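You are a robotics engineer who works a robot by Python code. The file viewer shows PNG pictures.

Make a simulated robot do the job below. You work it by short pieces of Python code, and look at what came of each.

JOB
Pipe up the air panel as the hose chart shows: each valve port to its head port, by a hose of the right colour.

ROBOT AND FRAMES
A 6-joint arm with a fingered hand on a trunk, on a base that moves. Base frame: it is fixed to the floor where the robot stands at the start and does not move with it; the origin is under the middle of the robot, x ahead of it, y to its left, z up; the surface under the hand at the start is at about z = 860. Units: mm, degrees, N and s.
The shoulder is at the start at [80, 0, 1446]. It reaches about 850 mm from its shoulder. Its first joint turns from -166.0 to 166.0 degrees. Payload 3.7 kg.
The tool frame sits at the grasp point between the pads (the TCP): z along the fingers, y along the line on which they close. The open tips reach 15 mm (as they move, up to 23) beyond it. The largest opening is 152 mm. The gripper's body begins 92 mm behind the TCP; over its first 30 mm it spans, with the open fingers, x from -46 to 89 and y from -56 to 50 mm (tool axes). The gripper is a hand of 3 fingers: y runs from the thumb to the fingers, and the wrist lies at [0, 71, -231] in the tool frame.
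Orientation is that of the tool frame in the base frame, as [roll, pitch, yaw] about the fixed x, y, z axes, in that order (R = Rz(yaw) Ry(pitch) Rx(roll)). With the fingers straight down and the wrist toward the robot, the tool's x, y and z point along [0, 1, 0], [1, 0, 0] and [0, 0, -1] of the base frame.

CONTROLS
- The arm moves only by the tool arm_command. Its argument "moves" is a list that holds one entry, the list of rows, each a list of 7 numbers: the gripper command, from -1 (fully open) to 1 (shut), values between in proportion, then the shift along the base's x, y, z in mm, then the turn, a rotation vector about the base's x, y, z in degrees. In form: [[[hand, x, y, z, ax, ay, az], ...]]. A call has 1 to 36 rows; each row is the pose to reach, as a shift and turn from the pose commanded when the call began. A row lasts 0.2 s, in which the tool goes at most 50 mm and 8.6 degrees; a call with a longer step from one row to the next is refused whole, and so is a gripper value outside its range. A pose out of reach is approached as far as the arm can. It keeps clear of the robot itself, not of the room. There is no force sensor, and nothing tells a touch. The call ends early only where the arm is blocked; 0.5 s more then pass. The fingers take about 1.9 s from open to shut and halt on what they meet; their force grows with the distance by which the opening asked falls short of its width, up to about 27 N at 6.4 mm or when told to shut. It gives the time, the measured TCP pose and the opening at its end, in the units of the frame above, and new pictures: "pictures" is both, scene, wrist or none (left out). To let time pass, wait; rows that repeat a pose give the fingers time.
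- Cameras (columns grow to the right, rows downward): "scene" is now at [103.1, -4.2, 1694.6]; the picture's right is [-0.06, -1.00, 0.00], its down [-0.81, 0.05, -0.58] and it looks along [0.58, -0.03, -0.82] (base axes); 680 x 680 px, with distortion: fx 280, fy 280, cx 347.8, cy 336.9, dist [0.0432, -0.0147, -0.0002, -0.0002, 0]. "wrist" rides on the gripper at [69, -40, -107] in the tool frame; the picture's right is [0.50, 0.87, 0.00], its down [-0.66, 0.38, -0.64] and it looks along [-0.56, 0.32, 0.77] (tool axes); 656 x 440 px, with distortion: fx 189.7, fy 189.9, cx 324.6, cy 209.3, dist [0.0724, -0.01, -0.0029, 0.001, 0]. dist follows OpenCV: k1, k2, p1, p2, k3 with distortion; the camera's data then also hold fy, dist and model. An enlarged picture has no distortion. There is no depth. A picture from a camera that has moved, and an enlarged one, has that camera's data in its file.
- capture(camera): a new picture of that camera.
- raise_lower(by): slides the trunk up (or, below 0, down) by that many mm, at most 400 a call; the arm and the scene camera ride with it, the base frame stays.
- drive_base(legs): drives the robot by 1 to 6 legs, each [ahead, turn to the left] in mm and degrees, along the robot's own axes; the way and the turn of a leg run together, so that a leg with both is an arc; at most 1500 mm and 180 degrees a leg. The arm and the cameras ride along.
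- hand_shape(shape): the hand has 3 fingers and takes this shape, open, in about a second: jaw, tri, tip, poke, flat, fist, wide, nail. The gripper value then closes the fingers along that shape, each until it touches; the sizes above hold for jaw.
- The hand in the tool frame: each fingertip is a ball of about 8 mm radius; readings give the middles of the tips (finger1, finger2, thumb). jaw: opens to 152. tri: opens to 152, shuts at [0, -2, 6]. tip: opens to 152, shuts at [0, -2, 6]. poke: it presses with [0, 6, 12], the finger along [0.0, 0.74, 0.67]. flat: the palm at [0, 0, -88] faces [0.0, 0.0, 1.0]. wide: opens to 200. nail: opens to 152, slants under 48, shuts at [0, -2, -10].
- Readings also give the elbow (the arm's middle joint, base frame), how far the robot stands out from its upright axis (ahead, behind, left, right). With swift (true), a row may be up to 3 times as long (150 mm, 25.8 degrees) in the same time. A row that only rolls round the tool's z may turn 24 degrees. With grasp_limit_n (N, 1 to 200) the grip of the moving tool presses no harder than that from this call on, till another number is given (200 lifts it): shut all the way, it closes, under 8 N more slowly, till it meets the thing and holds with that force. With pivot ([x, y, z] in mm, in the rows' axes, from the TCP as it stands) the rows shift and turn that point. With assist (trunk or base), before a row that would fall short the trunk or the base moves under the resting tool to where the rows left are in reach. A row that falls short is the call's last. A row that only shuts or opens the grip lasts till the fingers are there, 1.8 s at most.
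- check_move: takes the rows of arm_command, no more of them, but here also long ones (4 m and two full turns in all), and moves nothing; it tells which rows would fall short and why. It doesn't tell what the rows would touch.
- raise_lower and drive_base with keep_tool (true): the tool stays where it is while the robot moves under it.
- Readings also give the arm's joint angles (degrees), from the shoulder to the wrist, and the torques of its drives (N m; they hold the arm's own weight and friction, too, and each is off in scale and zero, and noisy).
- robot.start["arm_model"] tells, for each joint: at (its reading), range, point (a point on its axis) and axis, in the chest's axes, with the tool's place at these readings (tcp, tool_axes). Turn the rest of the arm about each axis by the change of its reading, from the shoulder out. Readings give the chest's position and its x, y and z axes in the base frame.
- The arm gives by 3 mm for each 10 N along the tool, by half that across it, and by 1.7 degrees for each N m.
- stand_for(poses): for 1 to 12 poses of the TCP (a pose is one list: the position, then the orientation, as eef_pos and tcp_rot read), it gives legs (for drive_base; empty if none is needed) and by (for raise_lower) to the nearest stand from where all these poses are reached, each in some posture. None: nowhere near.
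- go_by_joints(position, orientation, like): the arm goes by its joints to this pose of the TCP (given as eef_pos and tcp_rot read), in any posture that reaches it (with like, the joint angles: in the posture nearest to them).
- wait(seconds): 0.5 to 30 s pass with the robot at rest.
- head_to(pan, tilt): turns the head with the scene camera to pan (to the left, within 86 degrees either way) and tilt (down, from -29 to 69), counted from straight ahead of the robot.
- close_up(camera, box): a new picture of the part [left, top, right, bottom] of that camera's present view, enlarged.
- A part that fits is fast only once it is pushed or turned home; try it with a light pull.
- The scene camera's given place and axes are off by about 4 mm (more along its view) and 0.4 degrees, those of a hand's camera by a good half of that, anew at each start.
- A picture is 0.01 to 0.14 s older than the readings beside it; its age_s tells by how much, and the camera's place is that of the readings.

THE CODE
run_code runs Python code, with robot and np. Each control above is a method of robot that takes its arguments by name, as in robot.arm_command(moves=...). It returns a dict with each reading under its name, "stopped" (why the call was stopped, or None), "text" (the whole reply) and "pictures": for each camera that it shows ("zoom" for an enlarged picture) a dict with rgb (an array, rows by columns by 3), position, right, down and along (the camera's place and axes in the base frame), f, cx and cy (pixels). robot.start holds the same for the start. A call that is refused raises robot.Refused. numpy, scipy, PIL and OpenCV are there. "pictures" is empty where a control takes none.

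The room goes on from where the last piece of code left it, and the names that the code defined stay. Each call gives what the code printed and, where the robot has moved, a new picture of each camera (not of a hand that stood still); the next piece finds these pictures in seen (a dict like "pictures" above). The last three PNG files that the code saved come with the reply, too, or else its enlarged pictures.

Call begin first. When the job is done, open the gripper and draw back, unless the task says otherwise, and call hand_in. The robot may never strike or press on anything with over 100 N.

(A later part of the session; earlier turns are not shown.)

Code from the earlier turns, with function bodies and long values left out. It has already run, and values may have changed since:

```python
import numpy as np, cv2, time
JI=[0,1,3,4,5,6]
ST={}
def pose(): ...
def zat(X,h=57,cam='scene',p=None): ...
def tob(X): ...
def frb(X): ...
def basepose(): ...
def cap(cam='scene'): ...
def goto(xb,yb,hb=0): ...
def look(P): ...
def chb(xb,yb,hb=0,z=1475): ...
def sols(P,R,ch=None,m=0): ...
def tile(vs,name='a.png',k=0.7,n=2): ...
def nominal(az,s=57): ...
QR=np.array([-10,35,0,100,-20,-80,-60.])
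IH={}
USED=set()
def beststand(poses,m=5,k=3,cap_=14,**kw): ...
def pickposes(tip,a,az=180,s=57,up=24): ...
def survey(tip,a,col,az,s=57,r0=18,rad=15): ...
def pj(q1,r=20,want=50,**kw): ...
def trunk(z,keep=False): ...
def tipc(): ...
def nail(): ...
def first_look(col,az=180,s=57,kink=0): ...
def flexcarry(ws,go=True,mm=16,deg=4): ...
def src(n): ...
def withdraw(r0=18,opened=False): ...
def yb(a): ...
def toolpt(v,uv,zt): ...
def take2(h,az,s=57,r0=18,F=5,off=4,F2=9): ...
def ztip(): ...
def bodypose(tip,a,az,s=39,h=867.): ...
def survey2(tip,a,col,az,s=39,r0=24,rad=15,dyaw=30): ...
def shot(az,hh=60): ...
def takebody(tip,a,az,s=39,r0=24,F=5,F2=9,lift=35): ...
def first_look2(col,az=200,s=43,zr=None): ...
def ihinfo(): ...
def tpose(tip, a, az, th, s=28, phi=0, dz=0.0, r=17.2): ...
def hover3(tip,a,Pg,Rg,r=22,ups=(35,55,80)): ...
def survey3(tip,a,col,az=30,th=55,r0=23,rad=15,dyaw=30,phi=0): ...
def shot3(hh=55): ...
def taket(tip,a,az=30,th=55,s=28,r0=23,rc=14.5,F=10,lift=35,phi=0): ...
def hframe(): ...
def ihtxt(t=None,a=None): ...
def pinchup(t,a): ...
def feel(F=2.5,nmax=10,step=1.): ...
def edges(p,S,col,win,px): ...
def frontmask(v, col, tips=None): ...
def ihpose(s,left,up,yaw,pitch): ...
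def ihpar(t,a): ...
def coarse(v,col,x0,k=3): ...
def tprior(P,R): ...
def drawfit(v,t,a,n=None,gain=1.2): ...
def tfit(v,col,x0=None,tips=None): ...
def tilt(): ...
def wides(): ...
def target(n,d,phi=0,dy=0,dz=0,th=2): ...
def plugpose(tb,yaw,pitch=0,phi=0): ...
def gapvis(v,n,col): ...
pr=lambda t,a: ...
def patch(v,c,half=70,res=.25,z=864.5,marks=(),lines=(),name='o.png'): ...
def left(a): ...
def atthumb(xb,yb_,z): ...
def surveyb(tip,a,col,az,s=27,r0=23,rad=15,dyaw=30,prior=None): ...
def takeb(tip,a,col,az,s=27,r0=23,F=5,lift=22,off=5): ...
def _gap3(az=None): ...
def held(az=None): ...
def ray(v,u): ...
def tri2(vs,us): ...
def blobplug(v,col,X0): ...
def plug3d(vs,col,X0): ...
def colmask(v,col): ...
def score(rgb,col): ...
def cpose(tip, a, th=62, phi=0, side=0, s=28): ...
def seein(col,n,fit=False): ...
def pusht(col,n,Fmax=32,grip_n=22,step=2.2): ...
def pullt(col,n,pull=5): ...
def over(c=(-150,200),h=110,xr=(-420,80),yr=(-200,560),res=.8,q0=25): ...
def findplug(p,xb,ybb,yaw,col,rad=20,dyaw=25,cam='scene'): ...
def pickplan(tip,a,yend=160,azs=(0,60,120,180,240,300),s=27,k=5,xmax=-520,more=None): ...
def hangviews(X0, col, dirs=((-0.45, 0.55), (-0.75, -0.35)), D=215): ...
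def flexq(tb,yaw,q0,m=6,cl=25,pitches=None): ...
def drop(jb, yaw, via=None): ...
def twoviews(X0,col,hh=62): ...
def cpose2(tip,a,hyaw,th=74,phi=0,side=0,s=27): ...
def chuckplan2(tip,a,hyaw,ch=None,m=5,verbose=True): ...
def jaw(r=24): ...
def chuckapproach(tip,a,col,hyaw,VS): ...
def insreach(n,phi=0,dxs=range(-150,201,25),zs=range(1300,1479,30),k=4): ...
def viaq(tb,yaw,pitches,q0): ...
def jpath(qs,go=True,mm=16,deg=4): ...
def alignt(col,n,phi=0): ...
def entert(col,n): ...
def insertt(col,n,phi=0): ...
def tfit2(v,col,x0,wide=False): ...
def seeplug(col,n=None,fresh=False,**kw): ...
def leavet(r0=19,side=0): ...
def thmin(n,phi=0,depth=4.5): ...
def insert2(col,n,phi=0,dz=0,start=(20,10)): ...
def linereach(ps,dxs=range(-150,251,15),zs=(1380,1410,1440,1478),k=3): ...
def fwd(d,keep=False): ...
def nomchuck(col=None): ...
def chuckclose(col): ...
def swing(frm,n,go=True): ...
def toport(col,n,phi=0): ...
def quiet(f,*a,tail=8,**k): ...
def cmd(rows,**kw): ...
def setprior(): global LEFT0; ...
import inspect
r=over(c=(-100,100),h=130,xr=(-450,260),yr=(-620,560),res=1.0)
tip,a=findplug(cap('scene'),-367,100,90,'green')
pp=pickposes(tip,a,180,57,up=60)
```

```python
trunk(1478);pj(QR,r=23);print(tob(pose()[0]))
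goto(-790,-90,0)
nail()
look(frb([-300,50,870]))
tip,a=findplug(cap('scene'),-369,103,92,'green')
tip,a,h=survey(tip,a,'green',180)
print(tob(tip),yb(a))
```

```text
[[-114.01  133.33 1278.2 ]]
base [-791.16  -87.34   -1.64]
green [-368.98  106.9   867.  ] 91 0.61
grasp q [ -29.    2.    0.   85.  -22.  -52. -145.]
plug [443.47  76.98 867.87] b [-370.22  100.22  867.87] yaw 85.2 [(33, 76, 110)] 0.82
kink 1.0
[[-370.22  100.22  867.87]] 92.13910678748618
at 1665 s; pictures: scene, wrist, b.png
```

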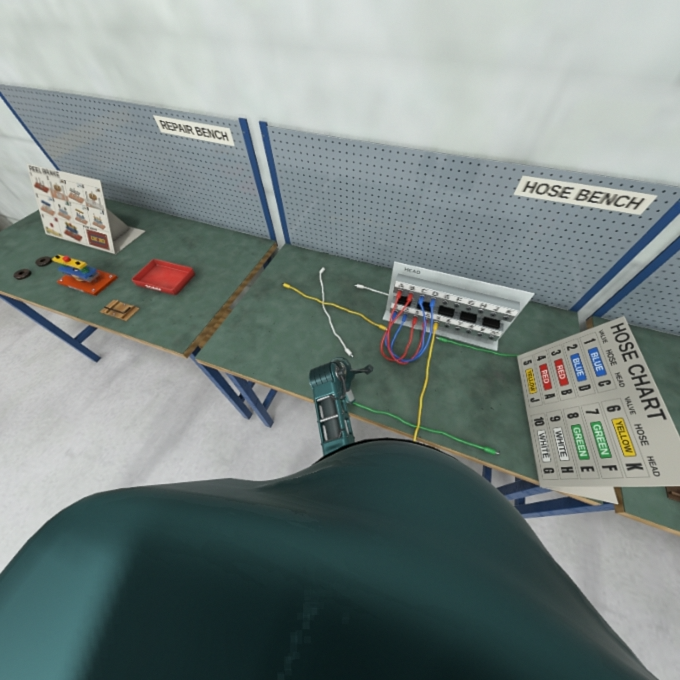

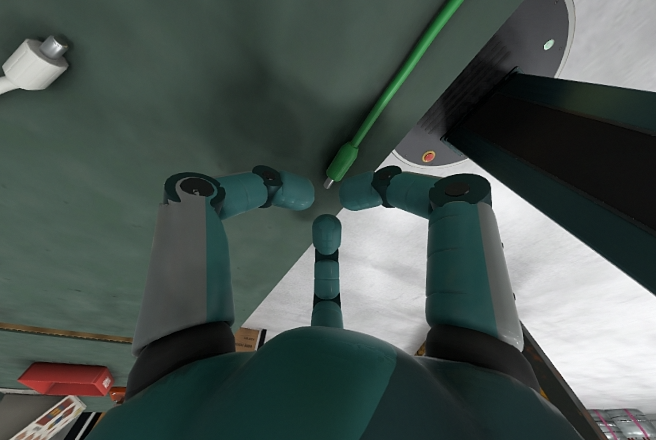

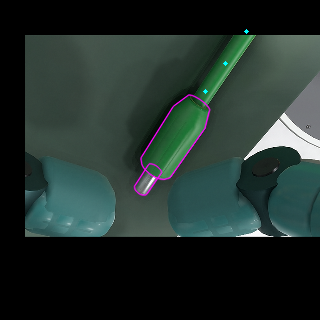

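```python
ims=take2(h,180,s=57)
tile(ims,k=.7)
```

```text
touch [(871.0, 0.0), (869.9, -0.3), (870.1, -0.0), (869.2, -0.0), (867.6, 1.9), (867.1, 4.6)]
shut [[12.4, 6.4, -9.0], [-10.8, 6.2, -8.8], [-0.2, -12.0, -8.7]] 7.2
lifted [[11.1, 6.2, -9.7], [-8.6, 5.5, -10.0], [-0.2, -12.4, -9.5]] 6.6
at 1677 s; pictures: scene, wrist, a.png
```

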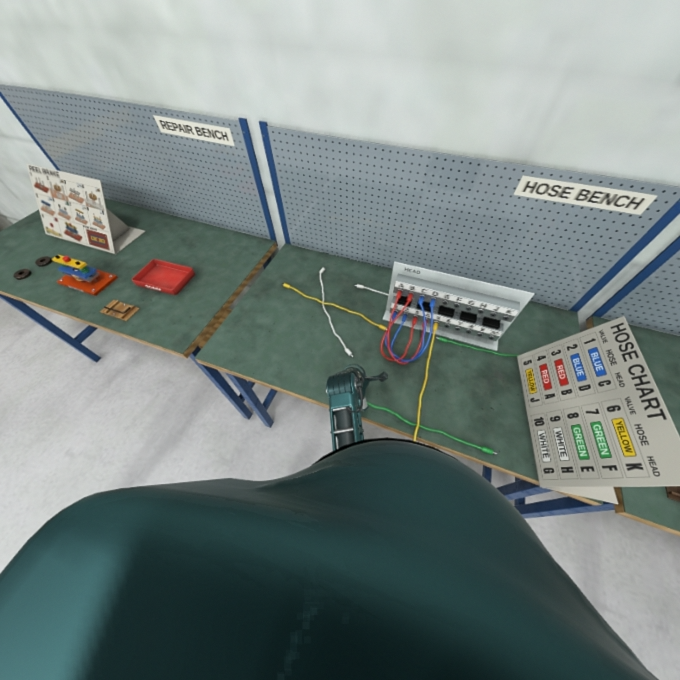

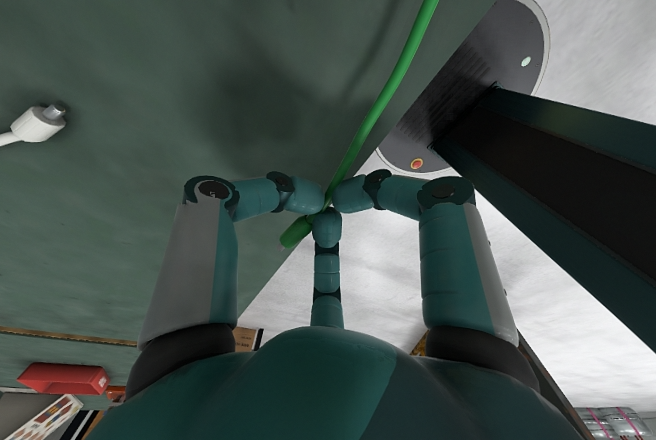

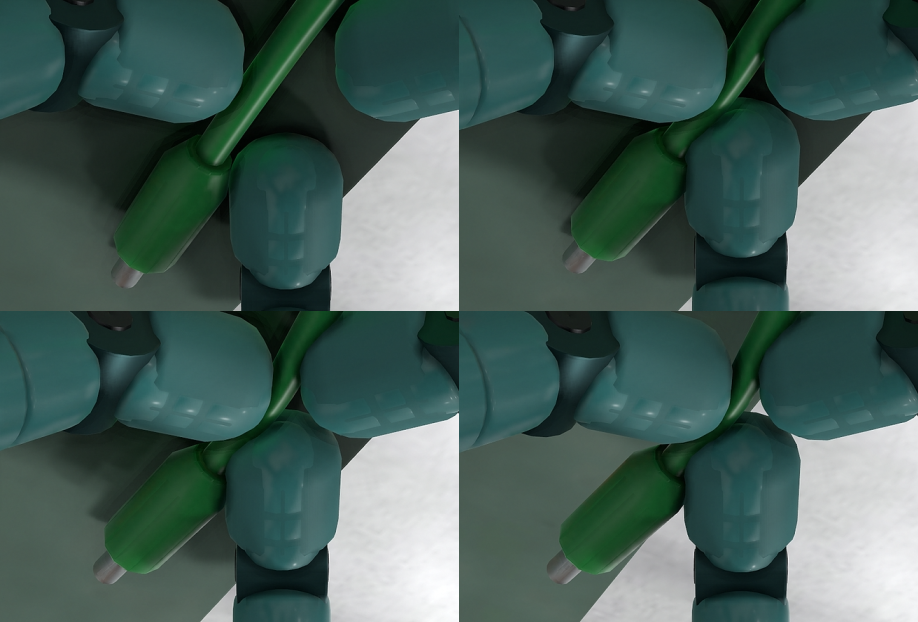

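```python
first_look('green',180);IH['col']='green'
print(IH['t'],IH['a'],tob(pose()[0]))
ws=[((-350,200,930),90),((-330,300,935),88),((-310,390,945),85)]
flexcarry(ws,go=False)
flexcarry(ws,mm=14)
```

```text
ih [-59.8 -11.7  -7.4][-0.99 -0.16  0.03](25, 65)
[-59.8  -11.74  -7.4 ] [-0.99 -0.16  0.03] [[-373.35   42.74  905.3 ]]
  via ((-350, 200, 930), 90) pitch 0 roll 0 [ -38.   11.    0.   88.  -18.  -63. -149.]
  via ((-330, 300, 935), 88) pitch 0 roll 0 [ -47.   26.    0.   66.  -27.  -61. -134.]
  via ((-310, 390, 945), 85) pitch 15 roll 0 [ -50.   36.    0.   44.  -29.  -42. -115.]
  clear 47.4 53.6 yaw change 3
  via ((-350, 200, 930), 90) pitch 0 roll 0 [ -38.   11.    0.   88.  -18.  -63. -149.]
  via ((-330, 300, 935), 88) pitch 0 roll 0 [ -47.   26.    0.   66.  -27.  -61. -134.]
  via ((-310, 390, 945), 85) pitch 15 roll 0 [ -50.   36.    0.   44.  -29.  -42. -115.]
  clear 47.4 53.6 yaw change 3
at 1684 s; pictures: scene, wrist, 2697_zoom.png, 2699_zoom.png
```

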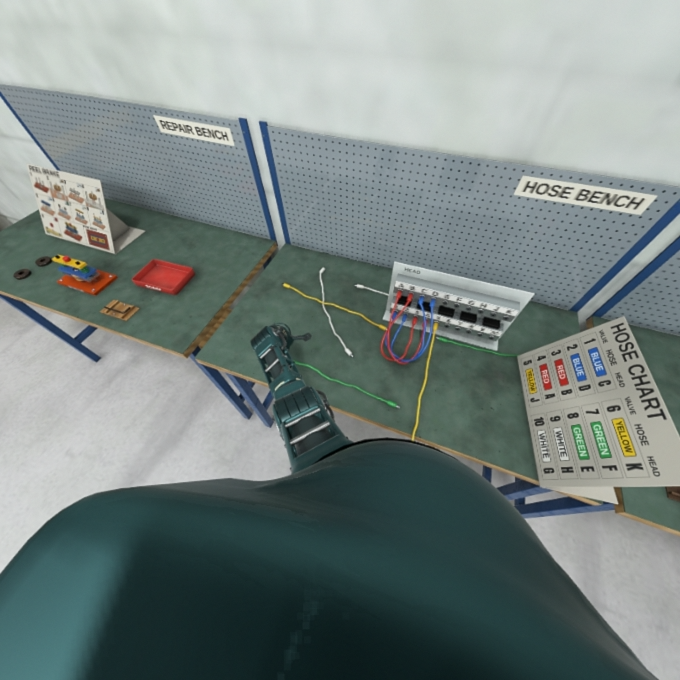

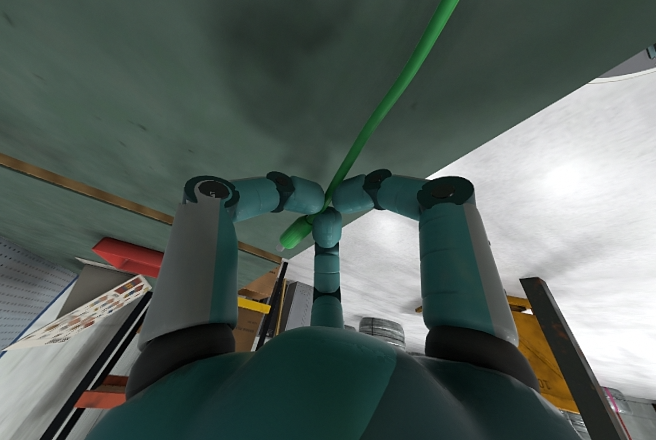

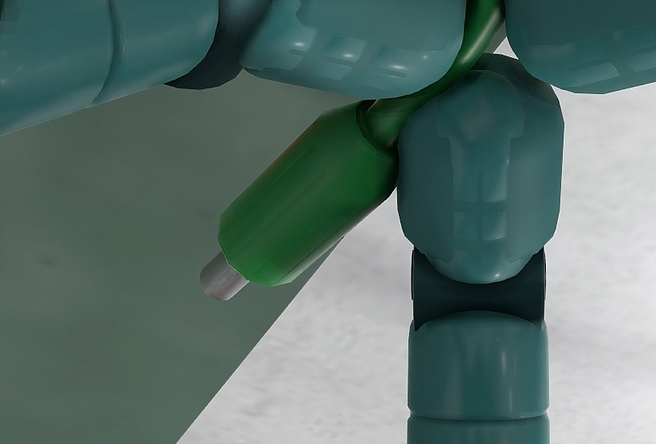

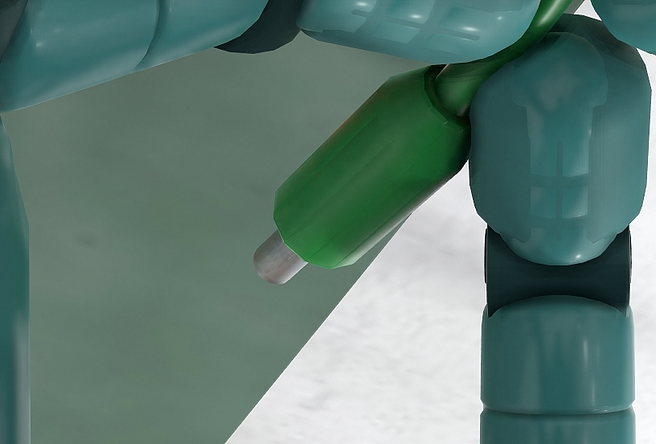

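```python
ws=[((-300,300,1100),70),((-290,200,1250),50),((-300,90,1330),30),((-320,-30,1345),10),((-340,-160,1340),0),((-340,-285,1340),0),((-325,-295,1260),0),((-300,-290,1170),0),((-250,-275,1080),0)]
flexcarry(ws,go=False)
```

```text
via ((-300, 300, 1100), 70) pitch 0 roll 0 [ -49.   35.    0.   85.  -33.  -95. -132.]
  via ((-290, 200, 1250), 50) pitch 0 roll -30 [ -57.   36.    0.  106.  -75. -104. -144.]
  via ((-300, 90, 1330), 30) pitch 0 roll -45 [ -55.   38.    0.  111. -101. -103. -155.]
  via ((-320, -30, 1345), 10) pitch 0 roll -45 [ -44.   38.    0.  118. -111. -105. -162.]
  via ((-340, -160, 1340), 0) pitch 0 roll -60 [ -30.   24.    0.  125. -113.  -92. -159.]
  via ((-340, -285, 1340), 0) pitch 0 roll -60 [  -8.   20.    0.  134.  -94.  -81. -161.]
  via ((-325, -295, 1260), 0) pitch 0 roll -30 [   4.   26.    0.  132.  -71. -104. -162.]
  via ((-300, -290, 1170), 0) pitch 0 roll -15 [  10.   22.    0.  122.  -53. -107. -146.]
  via ((-250, -275, 1080), 0) pitch 0 roll 0 [  15.   23.    0.  102.  -36. -102. -130.]
  clear 56.4 85.7 yaw change -85
at 1684 s; pictures: none, as the robot has not moved
```

```python
flexcarry(ws)
look(frb([-300,-250,900]))
```

```text
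via ((-300, 300, 1100), 70) pitch 0 roll 0 [ -49.   35.    0.   85.  -33.  -95. -132.]
  via ((-290, 200, 1250), 50) pitch 0 roll -30 [ -57.   36.    0.  106.  -75. -104. -144.]
  via ((-300, 90, 1330), 30) pitch 0 roll -45 [ -55.   38.    0.  111. -101. -103. -155.]
  via ((-320, -30, 1345), 10) pitch 0 roll -45 [ -44.   38.    0.  118. -111. -105. -162.]
  via ((-340, -160, 1340), 0) pitch 0 roll -60 [ -30.   24.    0.  125. -113.  -92. -159.]
  via ((-340, -285, 1340), 0) pitch 0 roll -60 [  -8.   20.    0.  134.  -94.  -81. -161.]
  via ((-325, -295, 1260), 0) pitch 0 roll -30 [   4.   26.    0.  132.  -71. -104. -162.]
  via ((-300, -290, 1170), 0) pitch 0 roll -15 [  10.   22.    0.  122.  -53. -107. -146.]
  via ((-250, -275, 1080), 0) pitch 0 roll 0 [  15.   23.    0.  102.  -36. -102. -130.]
  clear 56.4 85.7 yaw change -85
at 1708 s; pictures: scene, wrist
```

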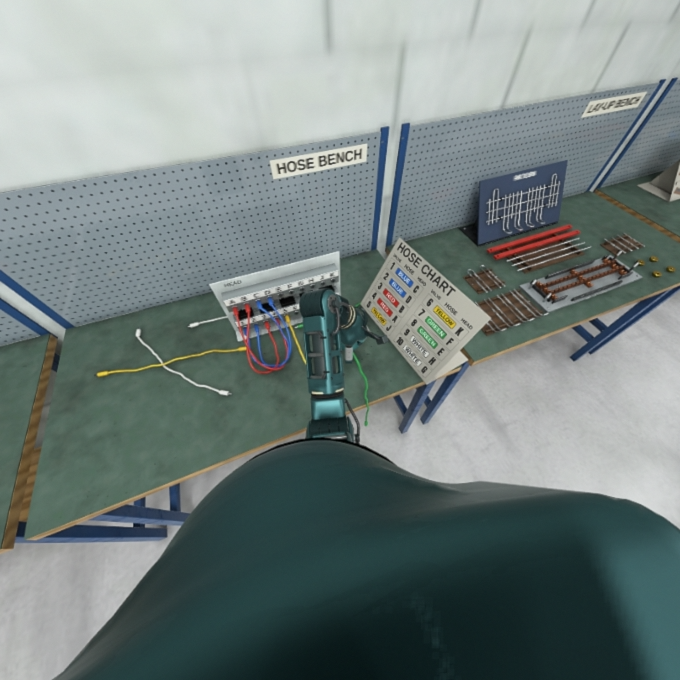

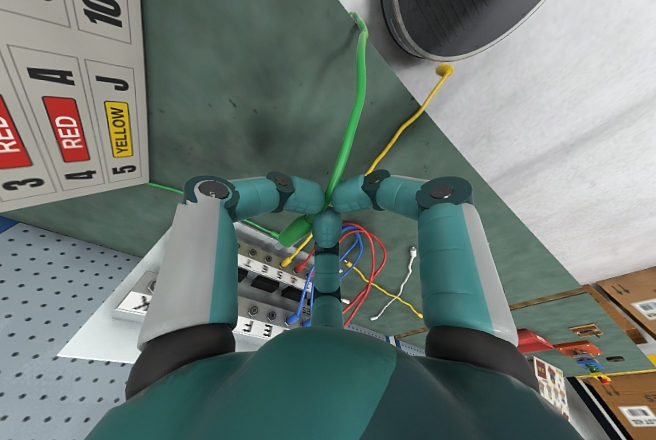

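```python
o=linereach([target('7',45,0,dz=10,th=2),target('7',0,0,th=2),target('7',-14,0,th=2),pose()],dxs=range(0,251,15))
```

```text
(np.float64(-2.1), 150, 1478, 8, [[7.0, 24.0, 66.0, -38.0, -77.0, -102.0], [6.0, 36.0, 44.0, -41.0, -69.0, -94.0], [6.0, 41.0, 34.0, -42.0, -65.0, -90.0], [23.0, 3.0, 133.0, -33.0, -107.0, -142.0]])
(np.float64(-1.6), 165, 1478, 8, [[7.0, 21.0, 71.0, -38.0, -78.0, -103.0], [6.0, 32.0, 52.0, -40.0, -72.0, -96.0], [6.0, 36.0, 44.0, -41.0, -69.0, -94.0], [24.0, 1.0, 136.0, -33.0, -107.0, -143.0]])
(np.float64(-1.3), 180, 1478, 9, [[7.0, 19.0, 76.0, -38.0, -80.0, -104.0], [6.0, 28.0, 58.0, -39.0, -74.0, -98.0], [6.0, 31.0, 52.0, -40.0, -72.0, -96.0], [26.0, -1.0, 138.0, -32.0, -106.0, -144.0]])
at 1708 s; pictures: none, as the robot has not moved
```

```python
fwd(170,keep=True)
print(ST['joint angles'])
flexcarry([((-170,-245,1010),0)])
trunk(1425,keep=True)
flexcarry([target('7',45,0,dz=10,th=2)])
seeplug('green','7');tile([IH['im']],k=1)
print(ST['joint angles'],ST['grip_width'])
```

```text
base [-617.4  -93.3   -1.2] None
[24.8, 0.3, 0.0, 136.7, -32.6, -107.4, -143.1]
  via ((-170, -245, 1010), 0) pitch 0 roll 0 [  13.    3.    0.  115.  -36.  -97. -125.]
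  clear 214.6 142.8 yaw change 0
  pose [   7.   20.    0.   84.  -37.  -88. -110.]
  clear 141.6 62.6 yaw change 0
ih [-60.5 -13.6  -6.5][-0.98 -0.18  0.04](27, 59) e [-47.2  -0.8   9.6] yaw -1.3 pitch 1.3 ports (10)(6)(9)1067
[6.8, 20.0, 0.0, 84.8, -37.2, -87.9, -110.6] 5.9
at 1721 s; pictures: scene, wrist, a.png
```

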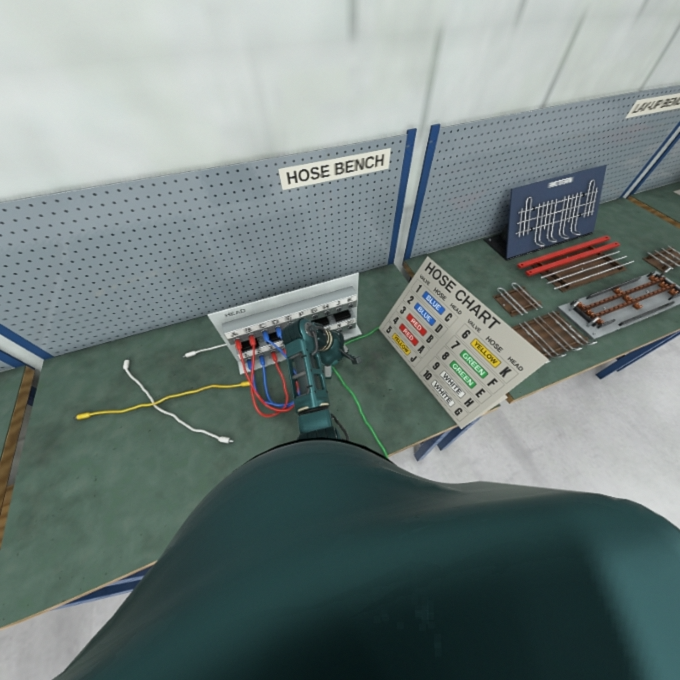

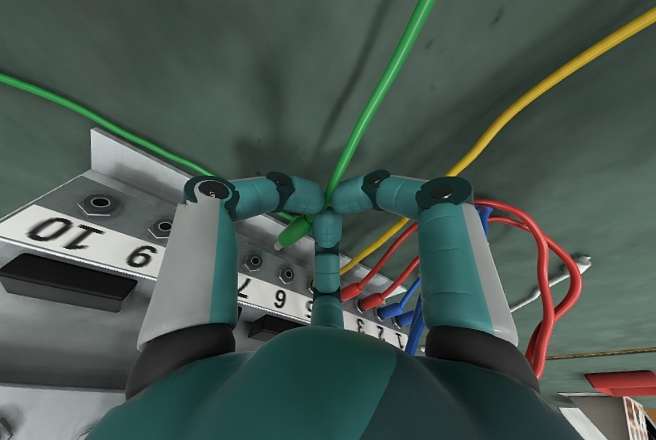

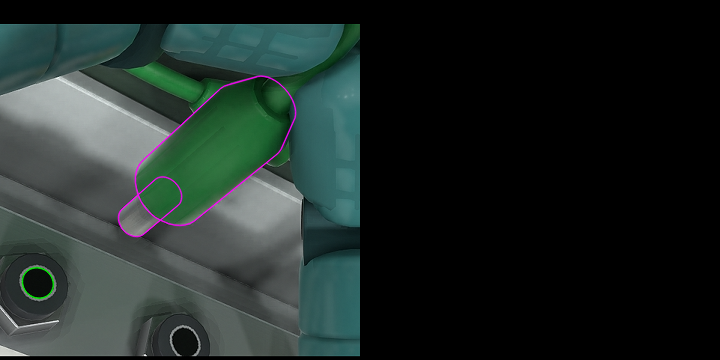

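```python
ok=insert2('green','7')
```

```text
ih [-60.6 -13.6  -6.5][-0.98 -0.18  0.03](27, 59) e [-47.2  -0.8   9.6] yaw -1.4 pitch 1.4 ports (10)(6)(9)1067
ih [-60.2 -13.5  -6.6][-0.98 -0.19  0.03](26, 71) e [-19.3  -0.9   1.1] yaw -0.5 pitch 0.7 ports (6)(7)(9)1067
ih [-60.1 -13.5  -6.7][-0.98 -0.18  0.04](27, 69) e [-10.9   0.6   1.5] yaw 0.2 pitch 0.8 ports (6)(7)(9)10679
th 1.0
ih [-60.1 -13.5  -6.7][-0.98 -0.18  0.04](26, 70) e [-5.  -0.5 -0.2] yaw 0.3 pitch 0.7 ports (6)(7)(9)1069
ih [-60.2 -13.5  -6.6][-0.98 -0.18  0.04](26, 70) e [-2.  -0.1  0.3] yaw 0.4 pitch 0.6 ports (6)(7)(9)109
ih [-60.2 -13.5  -6.5][-0.98 -0.18  0.04](25, 71) e [-0.4  0.5 -0. ] yaw 0.4 pitch 0.5 ports (7)(9)109
in [1.8 0.4 0. ] 10.4 0.3 -0.0
in [ 2.8  0.9 -0.3] 10.5 0.3 -0.4
in [ 3.8 -0.   0.3] 9.4 0.3 -1.7
in [ 5.   0.  -0.3] 8.7 0.3 -3.4
in [ 6.4  0.5 -0.5] 8.0 0.3 -4.6
push F/gap -6/5.5 -9/4.3 -11/3.9 -14/3.3 -13/-0.6 -14/-0.7 clear 5.6 side [ 1.  -0.7] w 5.9
pull F/gap -10/-0.7 -8/-0.7 -3/-0.7 1/-1.0 6/-0.9
SEATED
at 1742 s; pictures: scene, wrist, a.png
```

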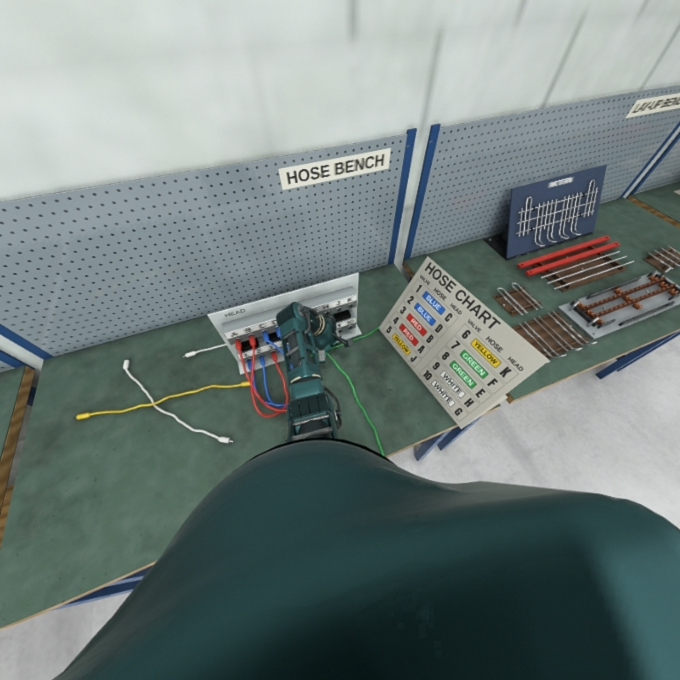

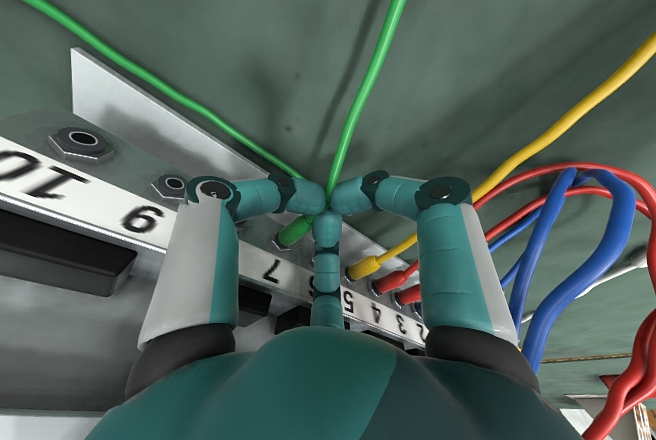

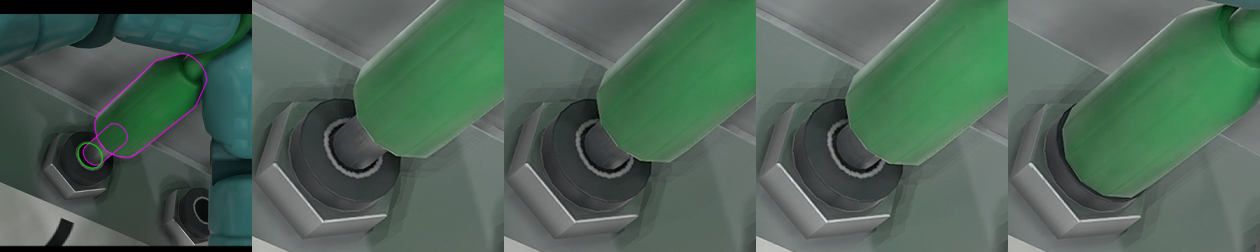

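```python
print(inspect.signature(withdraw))
withdraw()
trunk(1478);pj(QR,r=18)
look(frb([0,250,870]))
IH.clear()
tip,a=findplug(cap('scene'),35,505,85,'yellow')
IH['az']=180;IH['t'],IH['a']=nominal(180,57)
pp=pickposes(tip,a,180,57,up=60)
for s in beststand(pp,k=8,xs=range(-700,-469,25),ys=range(100,720,40)): print(s)
```

```text
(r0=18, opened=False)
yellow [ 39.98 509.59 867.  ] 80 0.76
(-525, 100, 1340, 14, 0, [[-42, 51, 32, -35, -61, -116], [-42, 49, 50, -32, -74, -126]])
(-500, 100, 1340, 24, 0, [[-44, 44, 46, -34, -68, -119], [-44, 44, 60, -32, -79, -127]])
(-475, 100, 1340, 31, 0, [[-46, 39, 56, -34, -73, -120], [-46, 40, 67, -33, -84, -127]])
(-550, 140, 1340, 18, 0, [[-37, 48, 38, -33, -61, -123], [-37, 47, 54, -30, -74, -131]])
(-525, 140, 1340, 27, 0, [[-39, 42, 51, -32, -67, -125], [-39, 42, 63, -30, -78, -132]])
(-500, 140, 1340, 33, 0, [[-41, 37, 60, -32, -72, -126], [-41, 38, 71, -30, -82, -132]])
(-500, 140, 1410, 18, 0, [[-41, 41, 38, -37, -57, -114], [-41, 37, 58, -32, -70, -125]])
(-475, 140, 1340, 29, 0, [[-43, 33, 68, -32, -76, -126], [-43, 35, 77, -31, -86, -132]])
at 1754 s; pictures: scene, wrist, 2848_zoom.png
```

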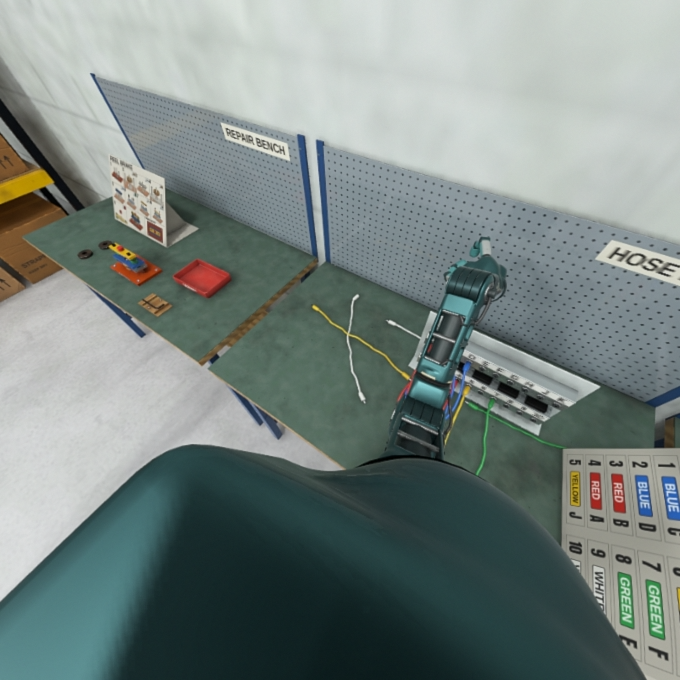

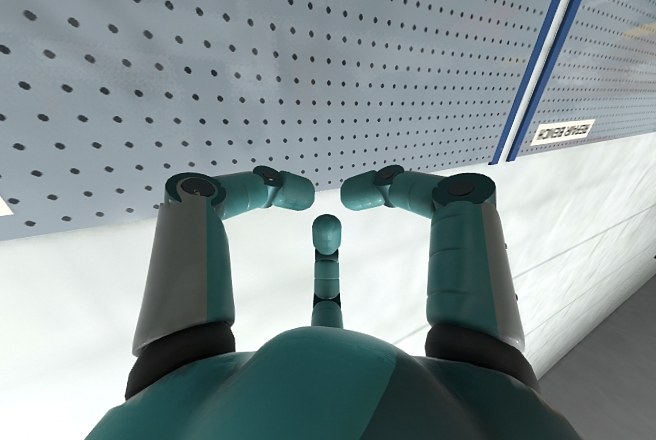

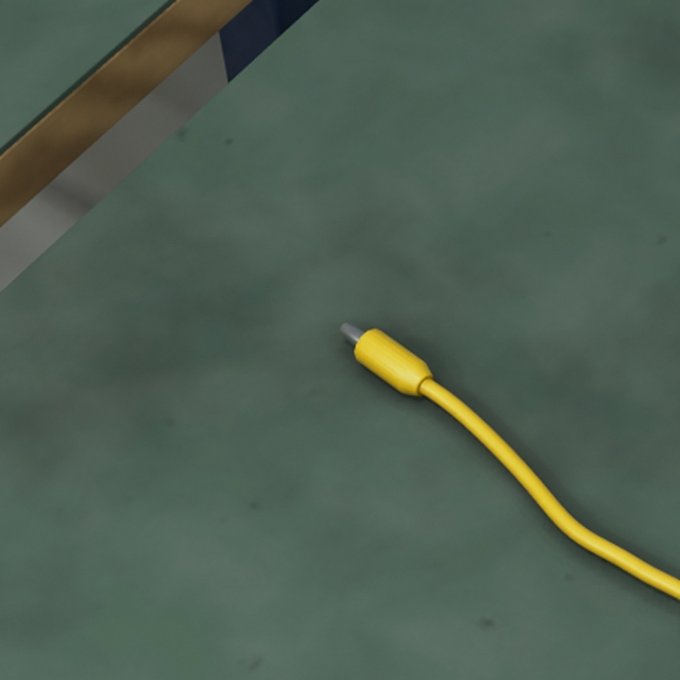

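```python
for s in beststand(pp,k=4,xs=range(-625,-549,25),ys=range(160,320,40)): print(s)
goto(-570,200,0)
trunk(1360)
look(frb([0,400,870]))
tip,a=findplug(cap('scene'),38,507,82,'yellow')
tip,a,h=survey(tip,a,'yellow',180)
```

```text
(-550, 160, 1340, 24, 0, [[-36, 44, 46, -31, -64, -127], [-36, 44, 60, -28, -75, -134]])
(-575, 200, 1340, 24, 0, [[-31, 44, 47, -28, -62, -132], [-31, 44, 60, -26, -73, -139]])
(-550, 200, 1340, 32, 0, [[-32, 38, 58, -28, -67, -134], [-32, 39, 69, -26, -78, -139]])
(-550, 200, 1410, 16, 0, [[-32, 42, 34, -34, -50, -122], [-32, 38, 56, -28, -65, -133]])
base [-571.25  204.05   -1.94]
yellow [ 39.21 510.25 867.  ] 81 0.71
grasp q [ -33.   43.    0.   45.  -29.  -58. -131.]
plug [896.94 431.69 867.38] b [ 36.94 507.26 867.38] yaw 75.0 [(33, 76, 110)] 0.87
kink 1.6
at 1772 s; pictures: scene, wrist, b.png
```

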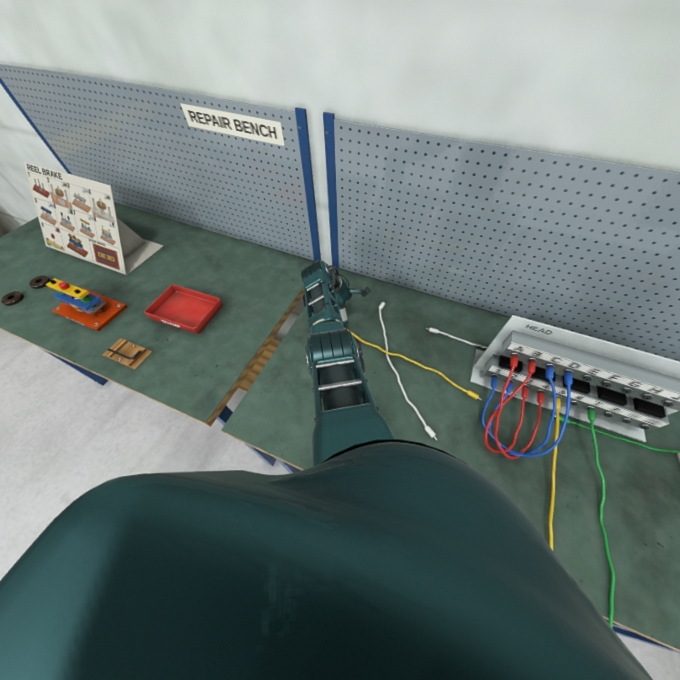

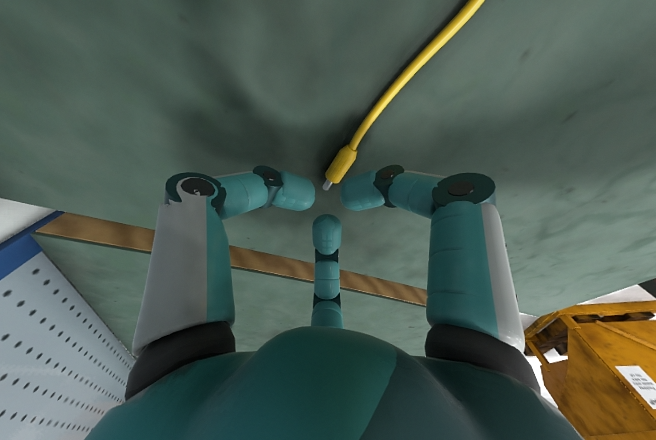

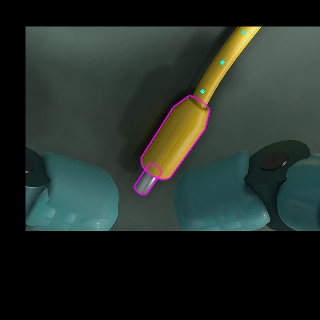

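```python
ims=take2(h,180,s=57)
tile(ims,k=.7)
```

```text
touch [(868.2, -0.1), (866.9, 1.2), (866.6, 1.9), (866.6, 2.9)]
shut [[11.0, 6.7, -9.0], [-10.1, 6.5, -8.6], [0.2, -13.7, -8.8]] 7.3
lifted [[7.1, 4.1, -9.5], [-5.8, 4.1, -12.2], [-0.3, -15.3, -9.8]] 6.9
at 1782 s; pictures: scene, wrist, a.png
```

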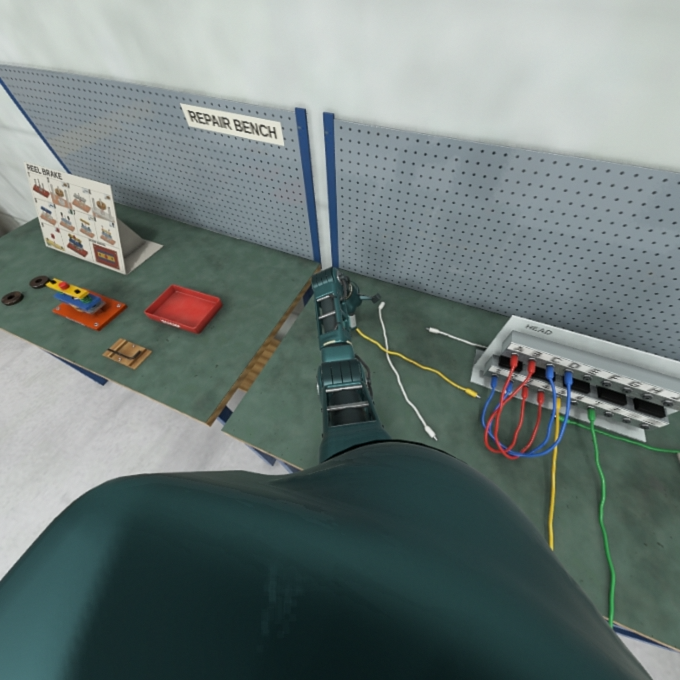

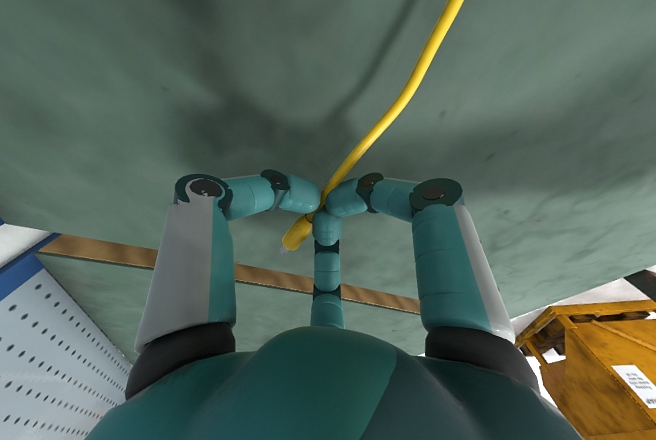

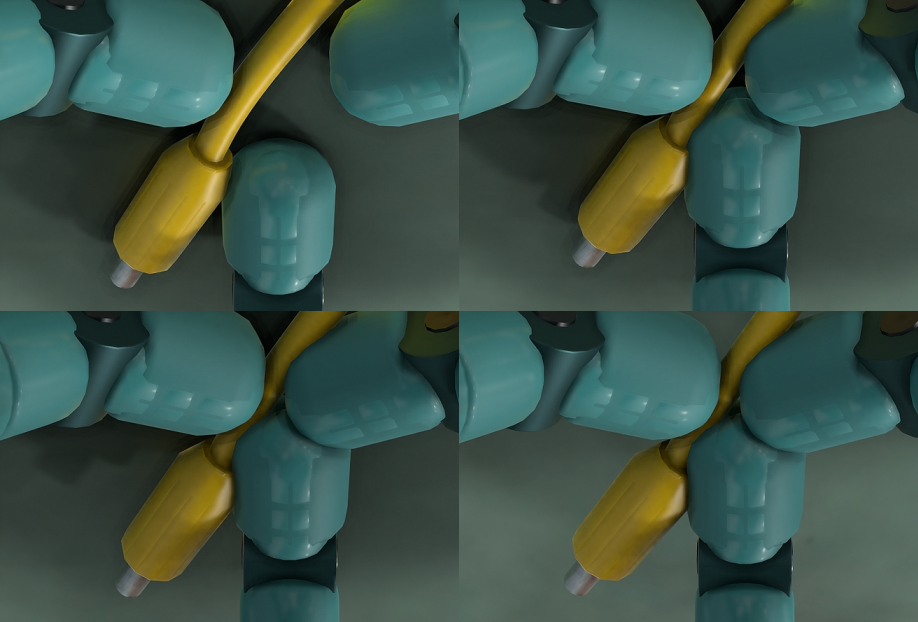

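```python
first_look('yellow',180);IH['col']='yellow'
P,R=pose();v=zat(P+R@[-5,-5,-9],35,'wrist')
print(ST['fingertips'],ST['grip_width']);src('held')
tile([IH['im'],cv2.resize(v['rgb'],(537,360))],k=1)
```

```text
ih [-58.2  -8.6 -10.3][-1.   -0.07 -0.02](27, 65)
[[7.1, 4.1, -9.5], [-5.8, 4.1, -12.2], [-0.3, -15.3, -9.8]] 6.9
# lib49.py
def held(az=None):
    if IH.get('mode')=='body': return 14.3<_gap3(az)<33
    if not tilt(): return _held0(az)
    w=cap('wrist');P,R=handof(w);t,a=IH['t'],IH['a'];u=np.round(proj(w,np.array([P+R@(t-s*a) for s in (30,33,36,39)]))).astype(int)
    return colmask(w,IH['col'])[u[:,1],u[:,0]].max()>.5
at 1782 s; pictures: a.png
```

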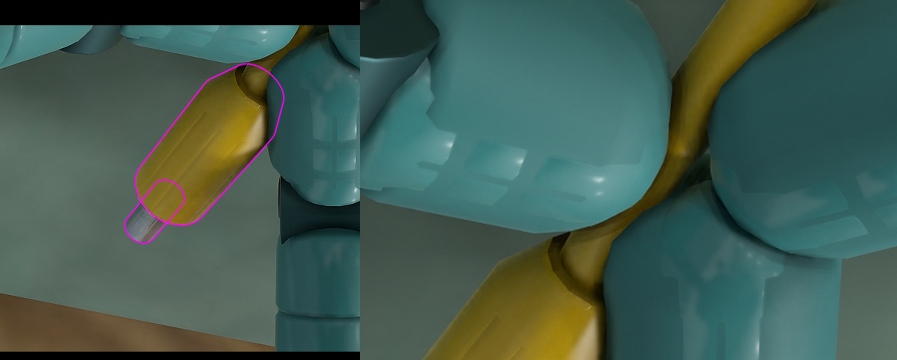

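```python
flexcarry([((10,480,1000),80)])
trunk(1478)
ws=[((-80,420,1220),60),((-120,330,1320),30),((-120,230,1350),10)]
flexcarry(ws)
```

```text
via ((10, 480, 1000), 80) pitch 0 roll 0 [ -31.   38.    0.   84.  -23.  -88. -151.]
  clear 49.9 74.4 yaw change 3
  via ((-80, 420, 1220), 60) pitch 0 roll -30 [ -50.   23.    0.  123.  -68.  -99. -149.]
  via ((-120, 330, 1320), 30) pitch 0 roll -45 [ -55.   31.    0.  123. -107. -104. -159.]
  via ((-120, 230, 1350), 10) pitch 0 roll -45 [ -41.   36.    0.  123. -115. -104. -164.]
  clear 233.9 249.7 yaw change -70
at 1796 s; pictures: scene, wrist
```

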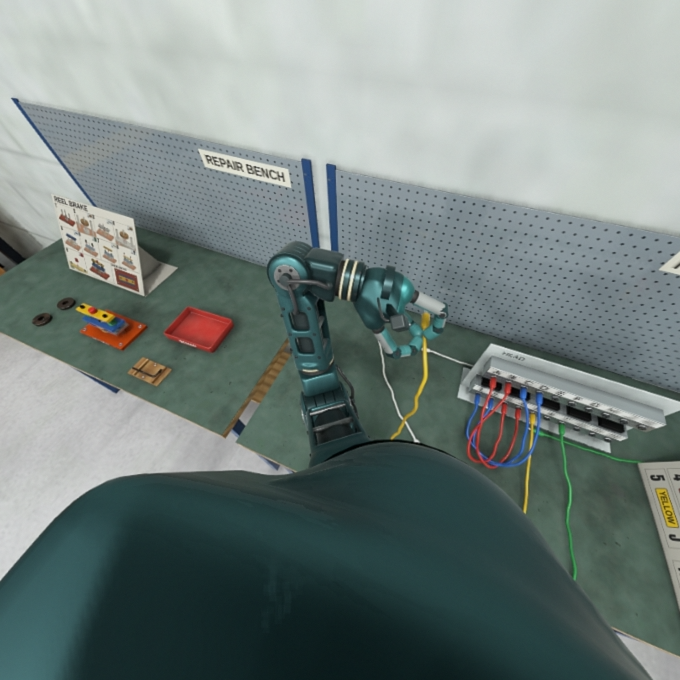

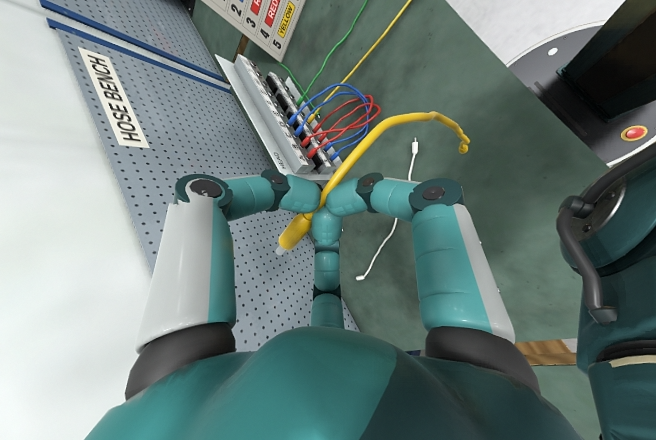

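```python
goto(-790,-50,0)
print(held(),ST['fingertips'],tob(pose()[0]))
ws=[((-340,-110,1340),0),((-340,-215,1340),0),((-325,-222,1260),0),((-300,-220,1170),0),((-250,-212,1080),0)]
flexcarry(ws)
look(frb([-300,-250,900]))
```

```text
base [-787.38  -55.65    0.66]
True [[7.1, 4.1, -9.5], [-5.9, 3.0, -12.3], [-0.3, -15.3, -9.8]] [[-397.92  -27.46 1338.6 ]]
  via ((-340, -110, 1340), 0) pitch 0 roll -45 [ -26.   33.    0.  125. -112. -104. -164.]
  via ((-340, -215, 1340), 0) pitch 0 roll -60 [ -12.   22.    0.  129. -105.  -87. -156.]
  via ((-325, -222, 1260), 0) pitch 0 roll -30 [  -1.   27.    0.  129.  -82. -108. -158.]
  via ((-300, -220, 1170), 0) pitch 0 roll -30 [  -1.   18.    0.  117.  -76. -104. -136.]
  via ((-250, -212, 1080), 0) pitch 0 roll 0 [  12.   24.    0.  101.  -41. -108. -125.]
  clear 327.0 212.7 yaw change -12
at 1828 s; pictures: scene, wrist
```

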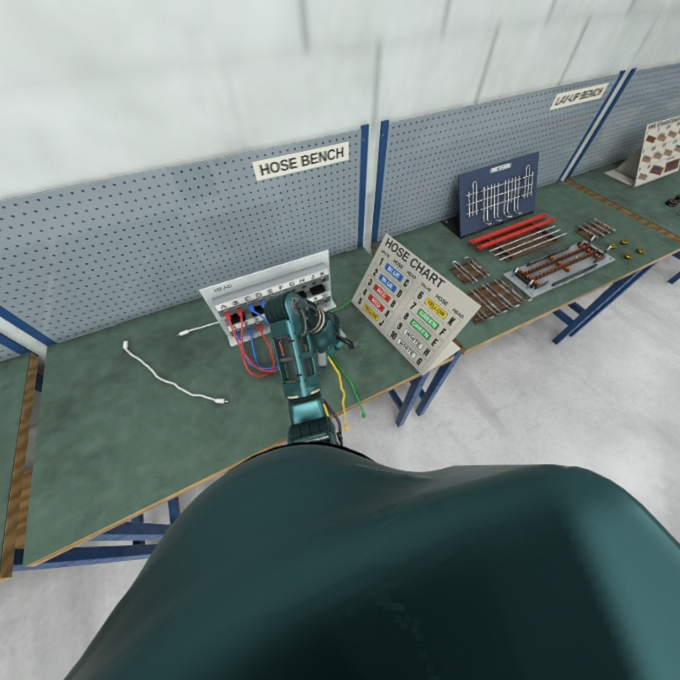

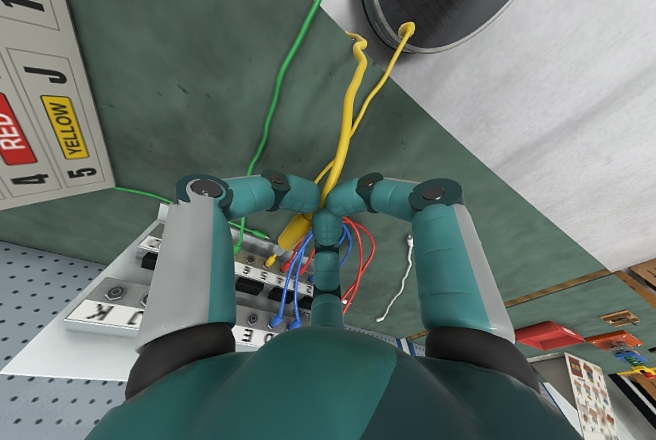

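```python
fwd(168,keep=True)
flexcarry([((-170,-205,1010),0)])
trunk(1425,keep=True)
flexcarry([target('6',45,0,dz=10,th=2)])
seeplug('yellow','6');tile([IH['im']],k=1)
print(ST['joint angles'],ST['grip_width'])
```

```text
base [-625.1  -52.8    0.7] None
  via ((-170, -205, 1010), 0) pitch 0 roll 0 [  14.    7.    0.  111.  -39. -101. -121.]
  clear 212.5 142.7 yaw change 0
  pose [   8.   24.    0.   78.  -39.  -92. -106.]
  clear 143.3 56.6 yaw change 0
ih [-57.7 -12.3 -11.7][-0.99 -0.1  -0.07](28, 68) e [-47.7  -1.9  10.9] yaw -1.9 pitch 4.9 ports (5)(6)(9)69
[8.4, 24.0, 0.0, 78.4, -38.8, -91.3, -106.0] 6.3
at 1840 s; pictures: scene, wrist, a.png
```

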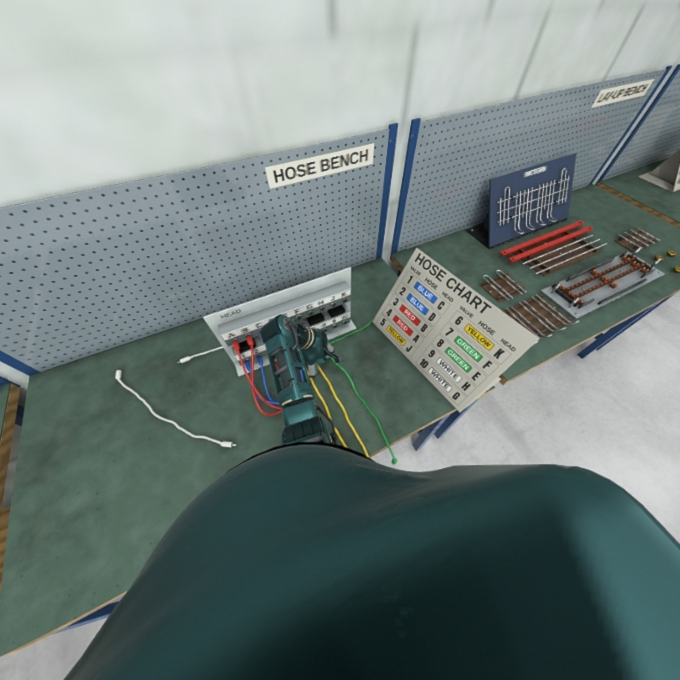

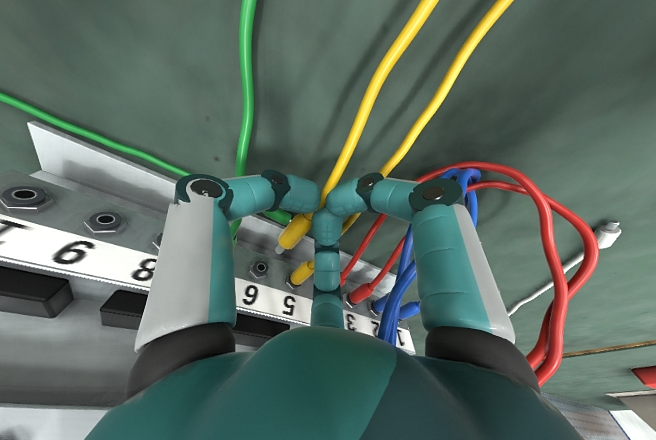

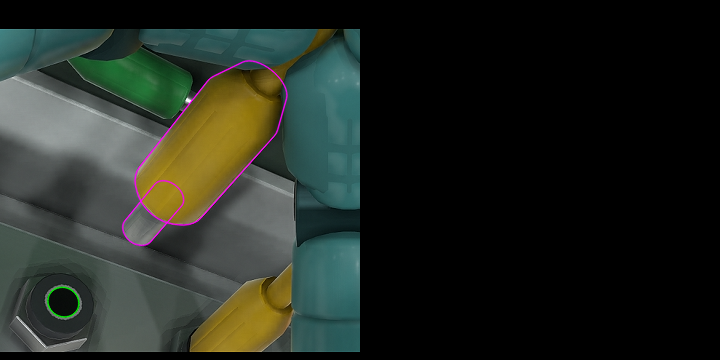

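```python
ok=insert2('yellow','6')
```

```text
ih [-57.5 -12.4 -11.9][-0.99 -0.1  -0.07](28, 69) e [-47.9  -1.9  11.1] yaw -2.0 pitch 4.9 ports (5)(6)(9)69
ih [-58.4 -12.2 -11.2][-0.99 -0.1  -0.07](20, 72) e [-19.9  -0.5   0.4] yaw -0.0 pitch 0.6 ports (6)(8)69
ih [-58.3 -12.2 -11.8][-0.99 -0.1  -0.09](28, 70) e [-11.3   0.1   1.4] yaw -0.0 pitch 2.0 ports (6)(8)69
th 1.0
ih [-58.5 -12.  -11.9][-0.99 -0.09 -0.09](29, 69) e [-4.4 -0.7  0.3] yaw 0.2 pitch 2.1 ports (6)(8)9
ih [-57.9 -12.1 -12.4][-0.99 -0.09 -0.09](29, 69) e [-2.6  0.1  1.3] yaw 0.4 pitch 2.1 ports (6)(8)9
ih [-57.1 -12.7 -14.3][-0.98 -0.12 -0.15](25, 63) e [-1.1 -0.6  2. ] yaw -1.2 pitch 6.2 ports (6)(8)9
ih [-58.2 -13.1 -15. ][-0.97 -0.12 -0.19](20, 57) e [ 0.2 -0.7  0.6] yaw -1.4 pitch 8.3 ports (6)(8)9
in [ 1.3 -0.1  0.1] 15.7 1.1 -1.5
CHECK
at 1849 s; pictures: scene, wrist, a.png
```

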